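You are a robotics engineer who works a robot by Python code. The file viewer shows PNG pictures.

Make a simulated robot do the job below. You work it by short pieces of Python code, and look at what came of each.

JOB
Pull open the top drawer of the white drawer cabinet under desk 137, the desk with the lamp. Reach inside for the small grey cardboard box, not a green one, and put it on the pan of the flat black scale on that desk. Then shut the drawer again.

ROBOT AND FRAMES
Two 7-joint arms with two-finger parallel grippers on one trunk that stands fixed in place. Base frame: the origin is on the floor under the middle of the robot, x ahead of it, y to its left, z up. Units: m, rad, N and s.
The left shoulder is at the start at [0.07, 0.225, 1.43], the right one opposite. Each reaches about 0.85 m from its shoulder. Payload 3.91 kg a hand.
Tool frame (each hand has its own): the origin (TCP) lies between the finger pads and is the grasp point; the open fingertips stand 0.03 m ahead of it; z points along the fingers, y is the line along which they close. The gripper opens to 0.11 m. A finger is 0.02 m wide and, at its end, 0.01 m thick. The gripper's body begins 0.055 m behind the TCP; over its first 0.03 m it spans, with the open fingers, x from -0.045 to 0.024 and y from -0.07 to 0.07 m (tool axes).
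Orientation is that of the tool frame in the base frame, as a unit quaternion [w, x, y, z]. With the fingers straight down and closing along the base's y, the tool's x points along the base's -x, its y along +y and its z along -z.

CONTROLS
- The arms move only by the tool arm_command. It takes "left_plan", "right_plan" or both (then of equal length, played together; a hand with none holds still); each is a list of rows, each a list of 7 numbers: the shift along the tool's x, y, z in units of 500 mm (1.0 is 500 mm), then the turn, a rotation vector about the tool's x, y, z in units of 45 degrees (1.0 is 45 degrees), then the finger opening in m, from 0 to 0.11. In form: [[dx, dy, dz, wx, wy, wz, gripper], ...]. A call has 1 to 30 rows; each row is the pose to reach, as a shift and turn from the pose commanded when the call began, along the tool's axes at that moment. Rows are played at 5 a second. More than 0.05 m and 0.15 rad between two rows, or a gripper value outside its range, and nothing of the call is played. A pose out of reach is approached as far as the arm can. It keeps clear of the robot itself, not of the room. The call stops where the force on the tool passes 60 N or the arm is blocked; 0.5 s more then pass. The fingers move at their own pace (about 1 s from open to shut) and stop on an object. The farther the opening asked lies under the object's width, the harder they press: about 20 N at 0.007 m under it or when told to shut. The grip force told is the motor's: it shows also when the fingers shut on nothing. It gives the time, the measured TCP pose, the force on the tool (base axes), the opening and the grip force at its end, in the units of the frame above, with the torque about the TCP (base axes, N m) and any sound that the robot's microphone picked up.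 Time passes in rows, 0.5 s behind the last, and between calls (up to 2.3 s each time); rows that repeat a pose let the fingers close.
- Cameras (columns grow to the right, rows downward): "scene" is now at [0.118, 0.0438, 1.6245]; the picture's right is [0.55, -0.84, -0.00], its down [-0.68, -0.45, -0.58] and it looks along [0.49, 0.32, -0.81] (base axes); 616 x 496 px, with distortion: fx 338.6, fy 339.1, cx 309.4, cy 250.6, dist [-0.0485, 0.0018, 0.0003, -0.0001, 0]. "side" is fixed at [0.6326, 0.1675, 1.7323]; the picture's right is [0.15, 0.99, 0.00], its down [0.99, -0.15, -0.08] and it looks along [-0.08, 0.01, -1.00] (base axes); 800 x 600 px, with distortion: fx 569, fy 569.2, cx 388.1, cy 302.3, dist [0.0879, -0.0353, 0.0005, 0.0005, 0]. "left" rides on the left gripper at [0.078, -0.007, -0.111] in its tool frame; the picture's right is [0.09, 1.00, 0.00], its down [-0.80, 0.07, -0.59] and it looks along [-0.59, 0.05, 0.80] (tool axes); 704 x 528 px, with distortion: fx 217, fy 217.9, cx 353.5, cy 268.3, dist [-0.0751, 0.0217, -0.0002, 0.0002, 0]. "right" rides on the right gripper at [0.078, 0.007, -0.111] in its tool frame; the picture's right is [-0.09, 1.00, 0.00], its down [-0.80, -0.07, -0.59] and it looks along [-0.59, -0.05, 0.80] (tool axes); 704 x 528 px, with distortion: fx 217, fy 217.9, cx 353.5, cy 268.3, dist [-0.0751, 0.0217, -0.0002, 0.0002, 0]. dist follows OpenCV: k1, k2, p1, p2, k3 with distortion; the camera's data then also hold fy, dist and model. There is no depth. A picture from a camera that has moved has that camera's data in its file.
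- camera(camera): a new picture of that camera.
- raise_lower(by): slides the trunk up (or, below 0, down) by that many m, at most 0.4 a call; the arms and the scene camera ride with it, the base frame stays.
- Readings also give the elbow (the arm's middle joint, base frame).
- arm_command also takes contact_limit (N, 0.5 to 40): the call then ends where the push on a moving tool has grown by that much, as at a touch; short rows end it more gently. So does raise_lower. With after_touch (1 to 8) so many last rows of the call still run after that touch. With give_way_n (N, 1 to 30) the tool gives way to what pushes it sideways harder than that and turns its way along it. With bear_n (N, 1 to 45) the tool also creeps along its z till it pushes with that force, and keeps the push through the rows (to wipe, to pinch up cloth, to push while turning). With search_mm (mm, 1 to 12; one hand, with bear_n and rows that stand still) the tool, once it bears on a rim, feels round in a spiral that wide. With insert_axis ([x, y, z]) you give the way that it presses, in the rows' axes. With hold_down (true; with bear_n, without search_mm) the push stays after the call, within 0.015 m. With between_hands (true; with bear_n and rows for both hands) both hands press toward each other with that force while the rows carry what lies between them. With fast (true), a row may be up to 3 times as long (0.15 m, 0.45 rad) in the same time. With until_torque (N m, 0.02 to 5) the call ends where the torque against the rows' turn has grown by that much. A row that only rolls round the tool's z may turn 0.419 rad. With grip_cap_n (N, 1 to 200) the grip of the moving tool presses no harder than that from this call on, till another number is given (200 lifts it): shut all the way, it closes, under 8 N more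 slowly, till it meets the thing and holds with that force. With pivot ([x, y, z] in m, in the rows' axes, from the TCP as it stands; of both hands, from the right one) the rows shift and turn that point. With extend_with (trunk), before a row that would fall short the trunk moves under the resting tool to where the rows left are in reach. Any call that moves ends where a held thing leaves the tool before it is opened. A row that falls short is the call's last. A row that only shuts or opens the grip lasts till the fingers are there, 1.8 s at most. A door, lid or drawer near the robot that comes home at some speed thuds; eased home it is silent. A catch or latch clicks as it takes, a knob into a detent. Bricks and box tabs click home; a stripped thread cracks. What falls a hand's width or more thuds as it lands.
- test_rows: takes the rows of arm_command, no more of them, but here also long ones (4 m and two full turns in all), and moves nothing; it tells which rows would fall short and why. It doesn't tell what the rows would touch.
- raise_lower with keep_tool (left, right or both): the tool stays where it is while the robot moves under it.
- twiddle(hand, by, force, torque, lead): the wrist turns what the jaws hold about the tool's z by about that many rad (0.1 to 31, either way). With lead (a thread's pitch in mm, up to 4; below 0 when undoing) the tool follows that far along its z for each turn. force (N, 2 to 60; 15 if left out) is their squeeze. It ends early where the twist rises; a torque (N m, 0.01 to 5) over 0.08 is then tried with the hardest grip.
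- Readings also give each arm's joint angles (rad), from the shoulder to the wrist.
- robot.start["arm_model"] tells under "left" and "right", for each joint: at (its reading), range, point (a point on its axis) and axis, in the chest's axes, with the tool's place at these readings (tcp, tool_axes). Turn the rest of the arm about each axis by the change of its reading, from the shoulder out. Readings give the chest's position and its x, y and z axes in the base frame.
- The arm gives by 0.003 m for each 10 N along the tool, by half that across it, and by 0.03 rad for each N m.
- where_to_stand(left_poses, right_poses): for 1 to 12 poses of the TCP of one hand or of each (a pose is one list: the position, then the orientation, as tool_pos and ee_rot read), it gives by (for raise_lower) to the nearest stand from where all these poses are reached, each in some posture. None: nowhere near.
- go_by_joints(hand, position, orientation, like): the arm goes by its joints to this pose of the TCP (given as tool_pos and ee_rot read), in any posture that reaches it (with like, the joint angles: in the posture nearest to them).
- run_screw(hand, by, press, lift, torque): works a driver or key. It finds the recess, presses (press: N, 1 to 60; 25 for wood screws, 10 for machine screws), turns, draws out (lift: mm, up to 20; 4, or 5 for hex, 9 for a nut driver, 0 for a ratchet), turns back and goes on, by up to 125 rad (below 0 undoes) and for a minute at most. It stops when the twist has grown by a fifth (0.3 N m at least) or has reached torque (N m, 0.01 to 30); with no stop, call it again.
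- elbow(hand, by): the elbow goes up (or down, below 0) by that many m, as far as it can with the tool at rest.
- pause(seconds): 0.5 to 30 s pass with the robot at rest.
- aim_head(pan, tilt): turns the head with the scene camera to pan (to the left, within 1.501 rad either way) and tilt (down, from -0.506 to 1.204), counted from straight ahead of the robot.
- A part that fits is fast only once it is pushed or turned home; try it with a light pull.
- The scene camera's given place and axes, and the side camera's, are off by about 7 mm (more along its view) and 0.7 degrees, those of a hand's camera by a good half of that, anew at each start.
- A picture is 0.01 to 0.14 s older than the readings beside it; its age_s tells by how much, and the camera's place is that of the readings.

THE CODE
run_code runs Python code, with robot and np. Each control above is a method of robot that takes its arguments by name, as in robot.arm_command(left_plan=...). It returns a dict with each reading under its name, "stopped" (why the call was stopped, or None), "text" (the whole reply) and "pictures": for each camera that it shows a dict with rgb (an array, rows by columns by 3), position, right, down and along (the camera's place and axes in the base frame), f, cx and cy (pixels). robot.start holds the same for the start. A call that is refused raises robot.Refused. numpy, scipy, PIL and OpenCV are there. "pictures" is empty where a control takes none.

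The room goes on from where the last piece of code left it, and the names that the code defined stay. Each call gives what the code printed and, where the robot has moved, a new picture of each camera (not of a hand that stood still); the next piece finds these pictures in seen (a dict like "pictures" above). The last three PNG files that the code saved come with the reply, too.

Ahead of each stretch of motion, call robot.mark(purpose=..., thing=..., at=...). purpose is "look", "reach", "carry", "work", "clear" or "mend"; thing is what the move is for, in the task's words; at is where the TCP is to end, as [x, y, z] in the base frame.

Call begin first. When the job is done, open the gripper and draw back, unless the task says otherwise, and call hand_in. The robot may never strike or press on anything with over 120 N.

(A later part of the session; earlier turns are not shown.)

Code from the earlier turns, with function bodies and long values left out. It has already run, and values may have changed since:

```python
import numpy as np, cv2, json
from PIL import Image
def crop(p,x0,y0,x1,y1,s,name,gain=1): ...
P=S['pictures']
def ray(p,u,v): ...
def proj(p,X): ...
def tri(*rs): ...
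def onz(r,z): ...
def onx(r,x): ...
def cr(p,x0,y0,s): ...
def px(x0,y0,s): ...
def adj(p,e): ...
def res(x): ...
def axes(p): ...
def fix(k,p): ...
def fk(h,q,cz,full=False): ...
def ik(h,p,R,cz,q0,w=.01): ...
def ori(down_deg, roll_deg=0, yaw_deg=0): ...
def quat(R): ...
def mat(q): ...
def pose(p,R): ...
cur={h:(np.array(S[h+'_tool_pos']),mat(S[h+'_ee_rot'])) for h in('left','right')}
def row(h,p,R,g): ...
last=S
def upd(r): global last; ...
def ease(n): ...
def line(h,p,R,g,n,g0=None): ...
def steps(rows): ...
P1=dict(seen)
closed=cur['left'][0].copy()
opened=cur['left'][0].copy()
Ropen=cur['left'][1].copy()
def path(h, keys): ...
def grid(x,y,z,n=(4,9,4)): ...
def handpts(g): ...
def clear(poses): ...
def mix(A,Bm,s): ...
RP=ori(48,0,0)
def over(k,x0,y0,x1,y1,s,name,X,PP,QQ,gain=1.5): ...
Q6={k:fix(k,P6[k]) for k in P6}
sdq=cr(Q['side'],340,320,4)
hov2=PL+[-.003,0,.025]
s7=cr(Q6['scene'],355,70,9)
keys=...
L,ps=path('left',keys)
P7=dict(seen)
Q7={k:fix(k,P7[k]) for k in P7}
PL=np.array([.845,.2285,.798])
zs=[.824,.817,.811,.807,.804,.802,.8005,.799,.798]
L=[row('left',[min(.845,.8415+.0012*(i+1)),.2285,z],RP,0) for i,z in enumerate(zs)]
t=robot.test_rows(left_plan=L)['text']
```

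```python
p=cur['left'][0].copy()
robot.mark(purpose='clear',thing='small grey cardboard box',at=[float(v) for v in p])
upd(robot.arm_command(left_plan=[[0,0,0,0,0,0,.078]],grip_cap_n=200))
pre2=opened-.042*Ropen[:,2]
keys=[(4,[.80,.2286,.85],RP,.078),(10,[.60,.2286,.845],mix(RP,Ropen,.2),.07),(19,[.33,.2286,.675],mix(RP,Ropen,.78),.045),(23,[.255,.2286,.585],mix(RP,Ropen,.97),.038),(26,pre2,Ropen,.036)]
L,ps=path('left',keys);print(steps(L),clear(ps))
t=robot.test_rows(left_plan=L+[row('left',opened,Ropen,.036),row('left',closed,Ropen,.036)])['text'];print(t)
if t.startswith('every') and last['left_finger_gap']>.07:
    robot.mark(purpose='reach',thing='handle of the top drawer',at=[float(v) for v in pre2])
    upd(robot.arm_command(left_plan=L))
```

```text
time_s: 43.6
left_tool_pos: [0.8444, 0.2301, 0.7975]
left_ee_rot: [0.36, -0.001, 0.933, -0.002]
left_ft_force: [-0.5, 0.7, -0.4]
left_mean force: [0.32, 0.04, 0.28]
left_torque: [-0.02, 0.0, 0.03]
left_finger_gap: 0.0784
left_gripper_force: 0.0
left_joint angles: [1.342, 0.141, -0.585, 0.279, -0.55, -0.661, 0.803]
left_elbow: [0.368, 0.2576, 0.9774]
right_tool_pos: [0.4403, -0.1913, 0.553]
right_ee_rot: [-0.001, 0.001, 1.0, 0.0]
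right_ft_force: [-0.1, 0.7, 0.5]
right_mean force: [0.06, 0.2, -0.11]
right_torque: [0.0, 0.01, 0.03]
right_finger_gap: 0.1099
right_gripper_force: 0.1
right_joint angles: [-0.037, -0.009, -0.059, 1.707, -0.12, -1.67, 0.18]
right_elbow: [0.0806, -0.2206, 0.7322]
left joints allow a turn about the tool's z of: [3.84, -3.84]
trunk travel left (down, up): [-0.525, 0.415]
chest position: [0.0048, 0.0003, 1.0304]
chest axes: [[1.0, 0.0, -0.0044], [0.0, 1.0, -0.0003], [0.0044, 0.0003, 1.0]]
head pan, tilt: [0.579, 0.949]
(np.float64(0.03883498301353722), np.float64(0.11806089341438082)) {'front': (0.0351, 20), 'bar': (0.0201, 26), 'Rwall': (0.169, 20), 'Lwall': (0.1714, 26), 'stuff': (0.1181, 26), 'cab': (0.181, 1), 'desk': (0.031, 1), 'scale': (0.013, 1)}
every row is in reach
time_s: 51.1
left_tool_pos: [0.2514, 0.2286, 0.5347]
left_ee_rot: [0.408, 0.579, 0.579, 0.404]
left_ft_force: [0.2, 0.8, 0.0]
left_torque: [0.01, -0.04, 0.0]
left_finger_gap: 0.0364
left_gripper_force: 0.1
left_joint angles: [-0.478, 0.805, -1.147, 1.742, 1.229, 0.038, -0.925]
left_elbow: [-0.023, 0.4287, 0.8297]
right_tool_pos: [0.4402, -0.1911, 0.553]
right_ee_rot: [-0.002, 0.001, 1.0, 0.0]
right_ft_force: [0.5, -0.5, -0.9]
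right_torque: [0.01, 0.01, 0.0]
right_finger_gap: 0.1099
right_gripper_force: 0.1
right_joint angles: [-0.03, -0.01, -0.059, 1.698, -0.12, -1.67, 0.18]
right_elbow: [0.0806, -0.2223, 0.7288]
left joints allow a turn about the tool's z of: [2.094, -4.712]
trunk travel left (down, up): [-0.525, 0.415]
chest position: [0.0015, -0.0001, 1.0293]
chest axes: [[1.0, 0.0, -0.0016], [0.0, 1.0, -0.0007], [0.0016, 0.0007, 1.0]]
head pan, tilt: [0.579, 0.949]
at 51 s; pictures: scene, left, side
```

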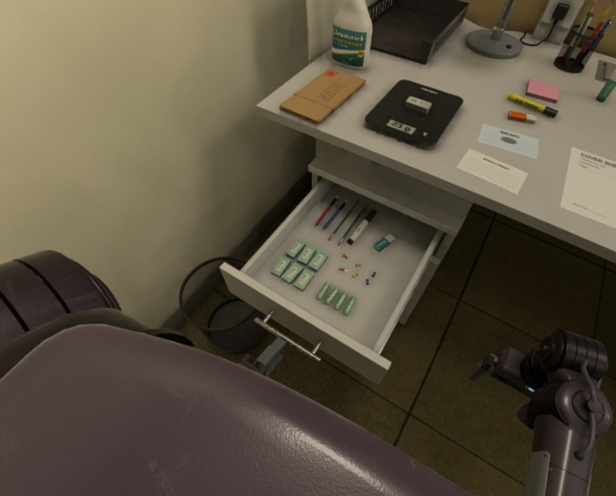

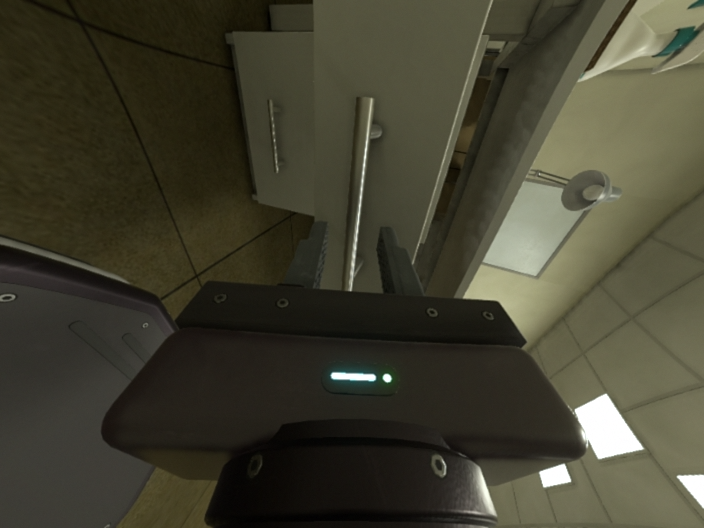

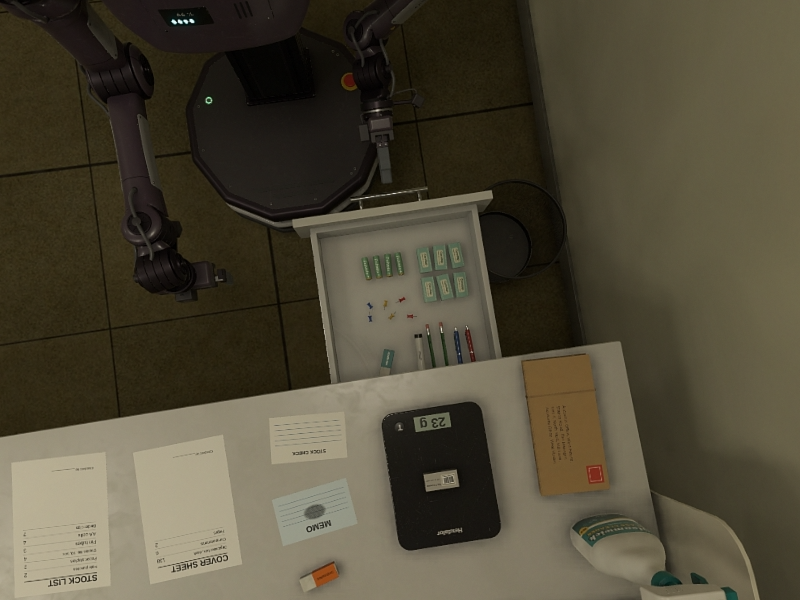

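```python
robot.mark(purpose='reach',thing='handle of the top drawer',at=[float(v) for v in opened])
L=line('left',opened,Ropen,.034,4)+[row('left',opened,Ropen,0)]
r=upd(robot.arm_command(left_plan=L))
if not r['stopped'] and .009<r['left_finger_gap']<.014:
    robot.mark(purpose='work',thing='top drawer',at=[float(v) for v in closed])
    L=line('left',[closed[0]-.022,.2283,.521],Ropen,0,24)
    t=robot.test_rows(left_plan=L)['text'];print(t)
    if t.startswith('every'):
        r=upd(robot.arm_command(left_plan=L,give_way_n=10))
        if not r['stopped']:
            p=cur['left'][0]
            r=upd(robot.arm_command(left_plan=line('left',[closed[0]+.007,p[1],p[2]],cur['left'][1],0,9),contact_limit=9))
```

```text
time_s: 53.4
left_tool_pos: [0.2929, 0.2287, 0.5198]
left_ee_rot: [0.407, 0.579, 0.578, 0.406]
left_ft_force: [-3.0, 1.9, -2.9]
left_torque: [-0.1, 0.0, -0.05]
left_finger_gap: 0.0117
left_gripper_force: 19.8
left_joint angles: [-0.396, 0.768, -1.107, 1.679, 1.14, -0.005, -0.902]
left_elbow: [-0.0124, 0.4226, 0.8162]
right_tool_pos: [0.4402, -0.1908, 0.5531]
right_ee_rot: [-0.002, 0.001, 1.0, 0.0]
right_ft_force: [-0.3, 0.0, -1.0]
right_torque: [-0.02, 0.01, 0.03]
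right_finger_gap: 0.1099
right_gripper_force: 0.1
right_joint angles: [-0.031, -0.01, -0.059, 1.7, -0.12, -1.67, 0.18]
right_elbow: [0.0826, -0.2222, 0.7298]
left joints allow a turn about the tool's z of: [2.094, -4.712]
trunk travel left (down, up): [-0.525, 0.415]
chest position: [0.0018, 0.0003, 1.0292]
chest axes: [[1.0, 0.0001, -0.002], [-0.0001, 1.0, -0.0011], [0.002, 0.0011, 1.0]]
head pan, tilt: [0.579, 0.949]
every row is in reach
time_s: 58.6
left_tool_pos: [0.638, 0.2285, 0.5209]
left_ee_rot: [0.405, 0.581, 0.58, 0.402]
left_ft_force: [-0.9, 1.4, -7.2]
left_torque: [0.12, 0.01, 0.11]
left_finger_gap: 0.0117
left_gripper_force: 19.6
left_joint angles: [0.326, 0.429, -0.88, 1.045, 0.452, -0.14, -0.768]
left_elbow: [0.1723, 0.3352, 0.7705]
right_tool_pos: [0.4407, -0.1909, 0.5526]
right_ee_rot: [-0.002, 0.001, 1.0, 0.0]
right_ft_force: [0.4, -0.1, -0.4]
right_torque: [-0.02, 0.03, 0.01]
right_finger_gap: 0.1099
right_gripper_force: 0.1
right_joint angles: [-0.035, -0.01, -0.059, 1.707, -0.12, -1.67, 0.18]
right_elbow: [0.0776, -0.2239, 0.7289]
left joints allow a turn about the tool's z of: [3.491, -3.142]
trunk travel left (down, up): [-0.525, 0.415]
chest position: [0.005, 0.0004, 1.0305]
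chest axes: [[1.0, 0.0, -0.0049], [0.0, 1.0, -0.0012], [0.0049, 0.0012, 1.0]]
head pan, tilt: [0.579, 0.949]
time_s: 61.2
left_tool_pos: [0.661, 0.2282, 0.5197]
left_ee_rot: [0.404, 0.582, 0.581, 0.401]
left_ft_force: [-3.5, 2.8, -4.5]
left_torque: [0.02, 0.0, 0.11]
left_finger_gap: 0.0117
left_gripper_force: 19.7
left_joint angles: [0.393, 0.38, -0.873, 0.939, 0.412, -0.113, -0.761]
left_elbow: [0.1914, 0.3207, 0.7725]
right_tool_pos: [0.4407, -0.1911, 0.5529]
right_ee_rot: [-0.002, 0.001, 1.0, 0.0]
right_ft_force: [-0.3, -0.2, -0.7]
right_torque: [0.03, -0.02, -0.01]
right_finger_gap: 0.1099
right_gripper_force: 0.2
right_joint angles: [-0.035, -0.01, -0.059, 1.705, -0.12, -1.67, 0.18]
right_elbow: [0.0799, -0.2203, 0.7278]
left joints allow a turn about the tool's z of: [3.665, -3.142]
trunk travel left (down, up): [-0.525, 0.415]
chest position: [0.0045, 0.0003, 1.0305]
chest axes: [[1.0, -0.0001, -0.0043], [0.0001, 1.0, -0.0011], [0.0043, 0.0011, 1.0]]
head pan, tilt: [0.579, 0.949]
heard: click
stopped in row 9 (left hand): the force on the tool changed by as much as was asked; the commanded pose now lies on the row's line, as far along as the tool got
at 61 s; pictures: scene, left, side
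```

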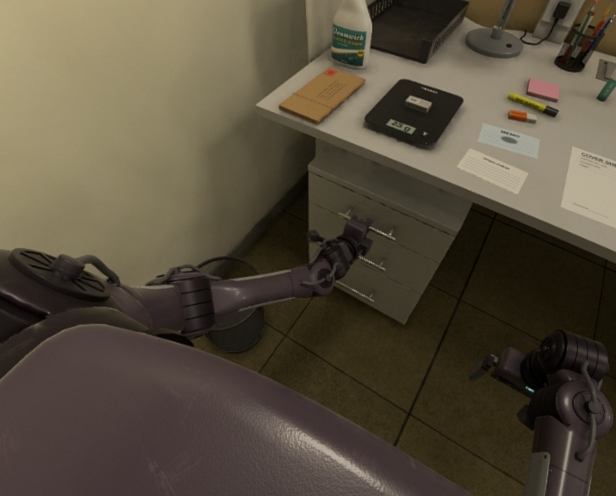

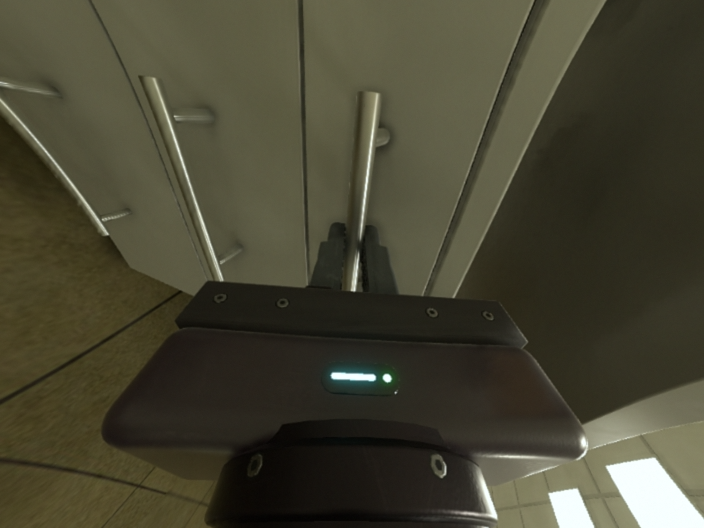

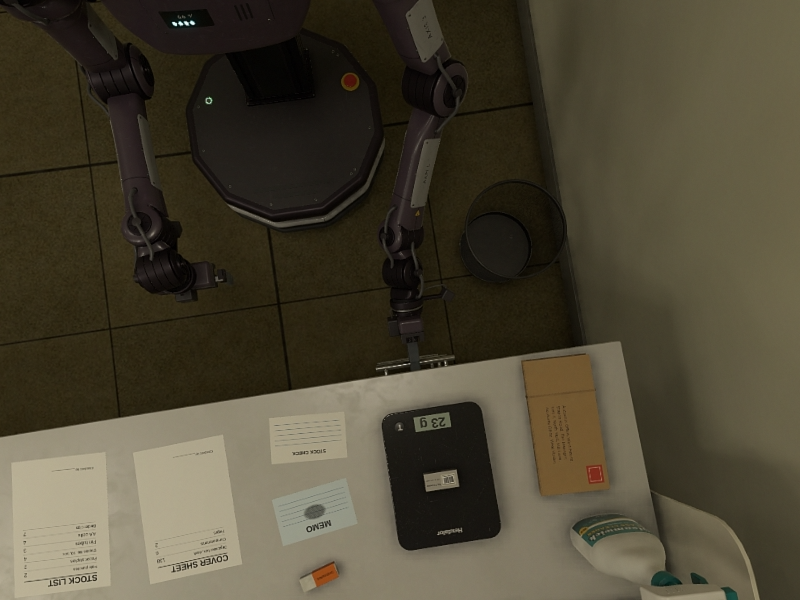

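```python
p,R=cur['left'];end=p-.16*R[:,2]
robot.mark(purpose='clear',thing='handle of the top drawer',at=[float(v) for v in end])
r=upd(robot.arm_command(left_plan=[[0,0,0,0,0,0,.034]]))
if r['left_finger_gap']>.028:
    L,ps=path('left',[(3,p-.04*R[:,2],R,.034),(9,end,R,.11)])
    upd(robot.arm_command(left_plan=L))
PF={k:robot.camera(camera=k)['pictures'][k] for k in('scene','side')}
A=np.hstack([P['side']['rgb'][335:565,360:520],PF['side']['rgb'][335:565,360:520]])
Image.fromarray(cv2.resize(np.clip(A*1.5,0,255).astype(np.uint8),None,fx=4,fy=4,interpolation=cv2.INTER_CUBIC)).save('a.png')
A=np.hstack([P1['scene']['rgb'][70:300,295:480],PF['scene']['rgb'][70:300,295:480]])
Image.fromarray(cv2.resize(np.clip(A*1.5,0,255).astype(np.uint8),None,fx=3.5,fy=3.5,interpolation=cv2.INTER_CUBIC)).save('b.png')
```

```text
time_s: 63.7
left_tool_pos: [0.6605, 0.2275, 0.5209]
left_ee_rot: [0.405, 0.581, 0.578, 0.404]
left_ft_force: [0.0, -0.5, -0.3]
left_mean force: [-0.82, 0.48, -1.84]
left_torque: [-0.01, 0.01, 0.02]
left_finger_gap: 0.034
left_gripper_force: 0.0
left_joint angles: [0.393, 0.375, -0.876, 0.93, 0.421, -0.106, -0.763]
left_elbow: [0.1915, 0.3198, 0.7732]
right_tool_pos: [0.4403, -0.1912, 0.5529]
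right_ee_rot: [-0.001, 0.001, 1.0, 0.0]
right_ft_force: [0.6, -0.2, 0.0]
right_mean force: [0.06, 0.03, 0.05]
right_torque: [-0.02, 0.01, 0.03]
right_finger_gap: 0.1099
right_gripper_force: 0.0
right_joint angles: [-0.035, -0.01, -0.059, 1.703, -0.12, -1.67, 0.18]
right_elbow: [0.0799, -0.2203, 0.7278]
left joints allow a turn about the tool's z of: [3.665, -3.142]
trunk travel left (down, up): [-0.525, 0.415]
chest position: [0.0041, 0.0009, 1.029]
chest axes: [[1.0, 0.0, -0.0034], [0.0, 1.0, -0.0004], [0.0034, 0.0004, 1.0]]
head pan, tilt: [0.579, 0.949]
time_s: 66.1
left_tool_pos: [0.5117, 0.2281, 0.5773]
left_ee_rot: [0.403, 0.582, 0.583, 0.4]
left_ft_force: [0.7, -0.7, -0.3]
left_torque: [-0.01, 0.02, -0.03]
left_finger_gap: 0.1096
left_gripper_force: 0.1
left_joint angles: [-0.016, 0.733, -0.874, 1.674, 0.656, -0.333, -0.869]
left_elbow: [0.0786, 0.4122, 0.795]
right_tool_pos: [0.4404, -0.191, 0.5529]
right_ee_rot: [-0.002, 0.001, 1.0, 0.0]
right_ft_force: [0.3, -0.2, -0.7]
right_torque: [0.01, 0.0, 0.01]
right_finger_gap: 0.1099
right_gripper_force: 0.1
right_joint angles: [-0.031, -0.01, -0.059, 1.702, -0.12, -1.67, 0.18]
right_elbow: [0.0799, -0.2203, 0.7278]
left joints allow a turn about the tool's z of: [2.443, -4.189]
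trunk travel left (down, up): [-0.525, 0.415]
chest position: [0.0022, -0.0006, 1.0287]
chest axes: [[1.0, 0.0, -0.0027], [0.0, 1.0, -0.0006], [0.0027, 0.0006, 1.0]]
head pan, tilt: [0.579, 0.949]
at 66 s; pictures: scene, left, side, a.png, b.png
```

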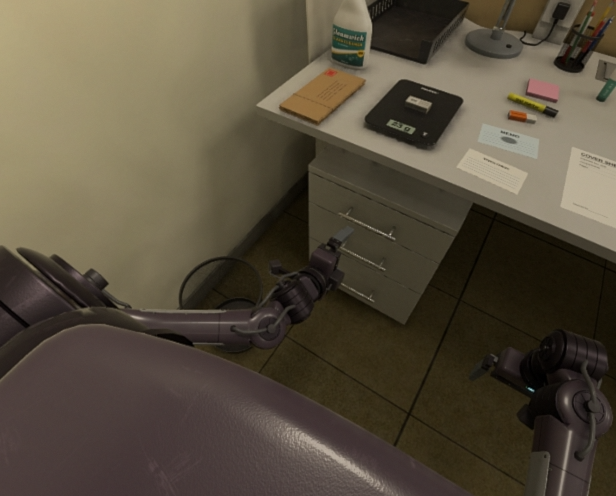

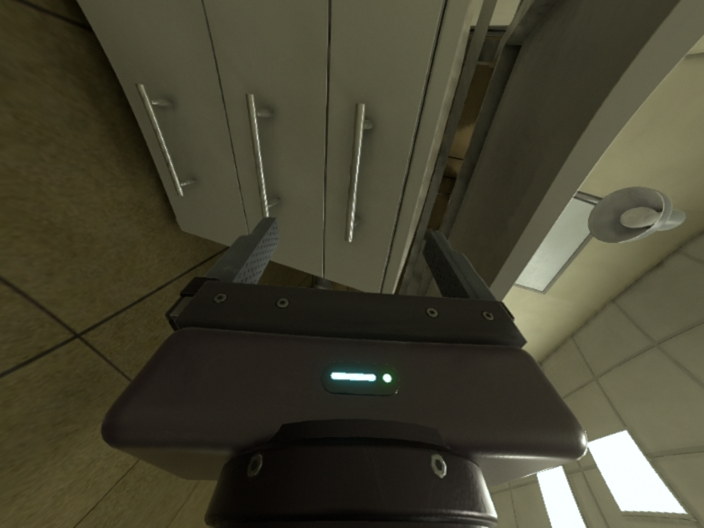

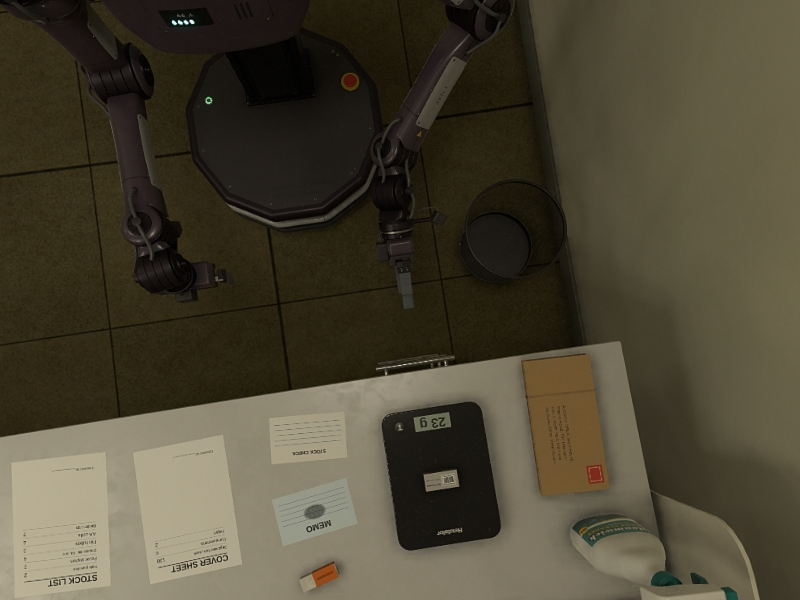

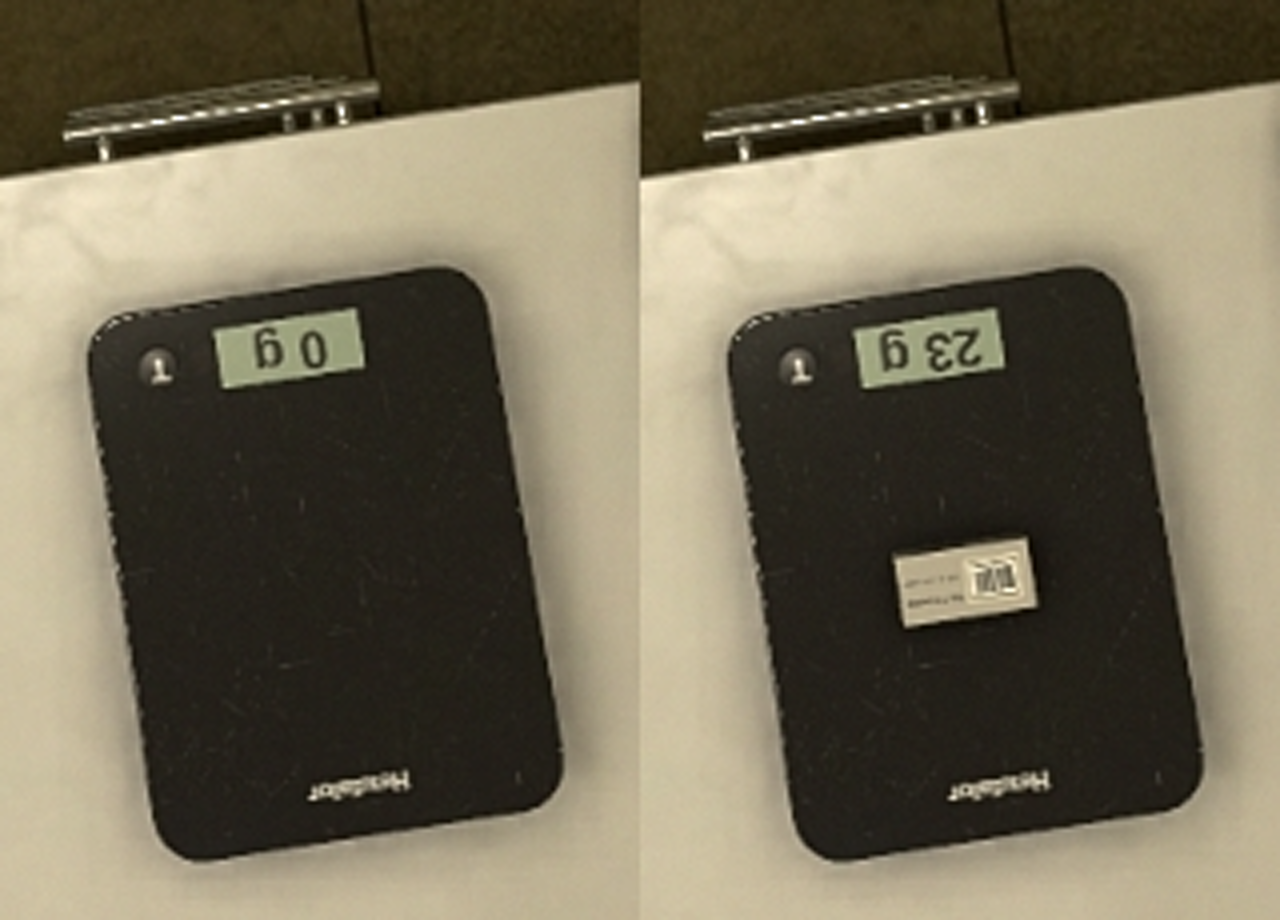

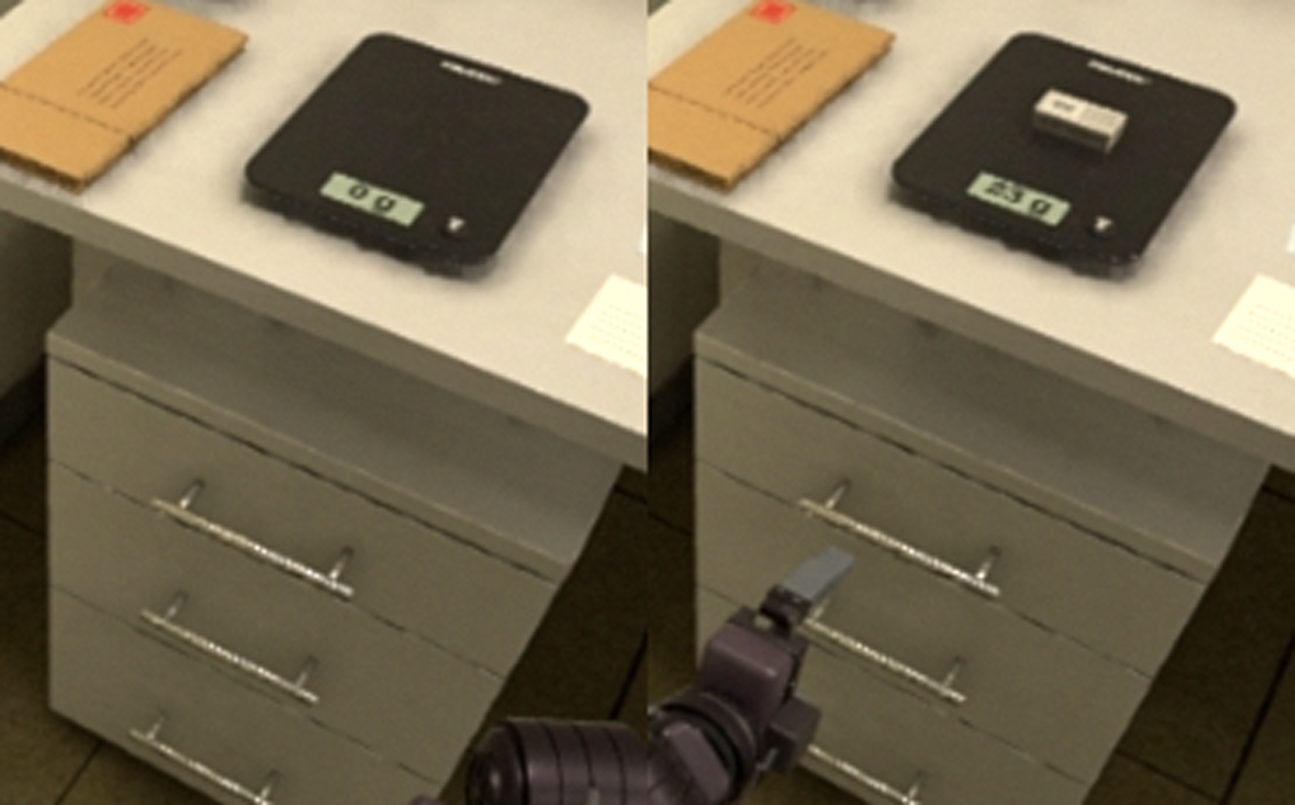

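Request:
hand_in()

```text
Handed in.
```

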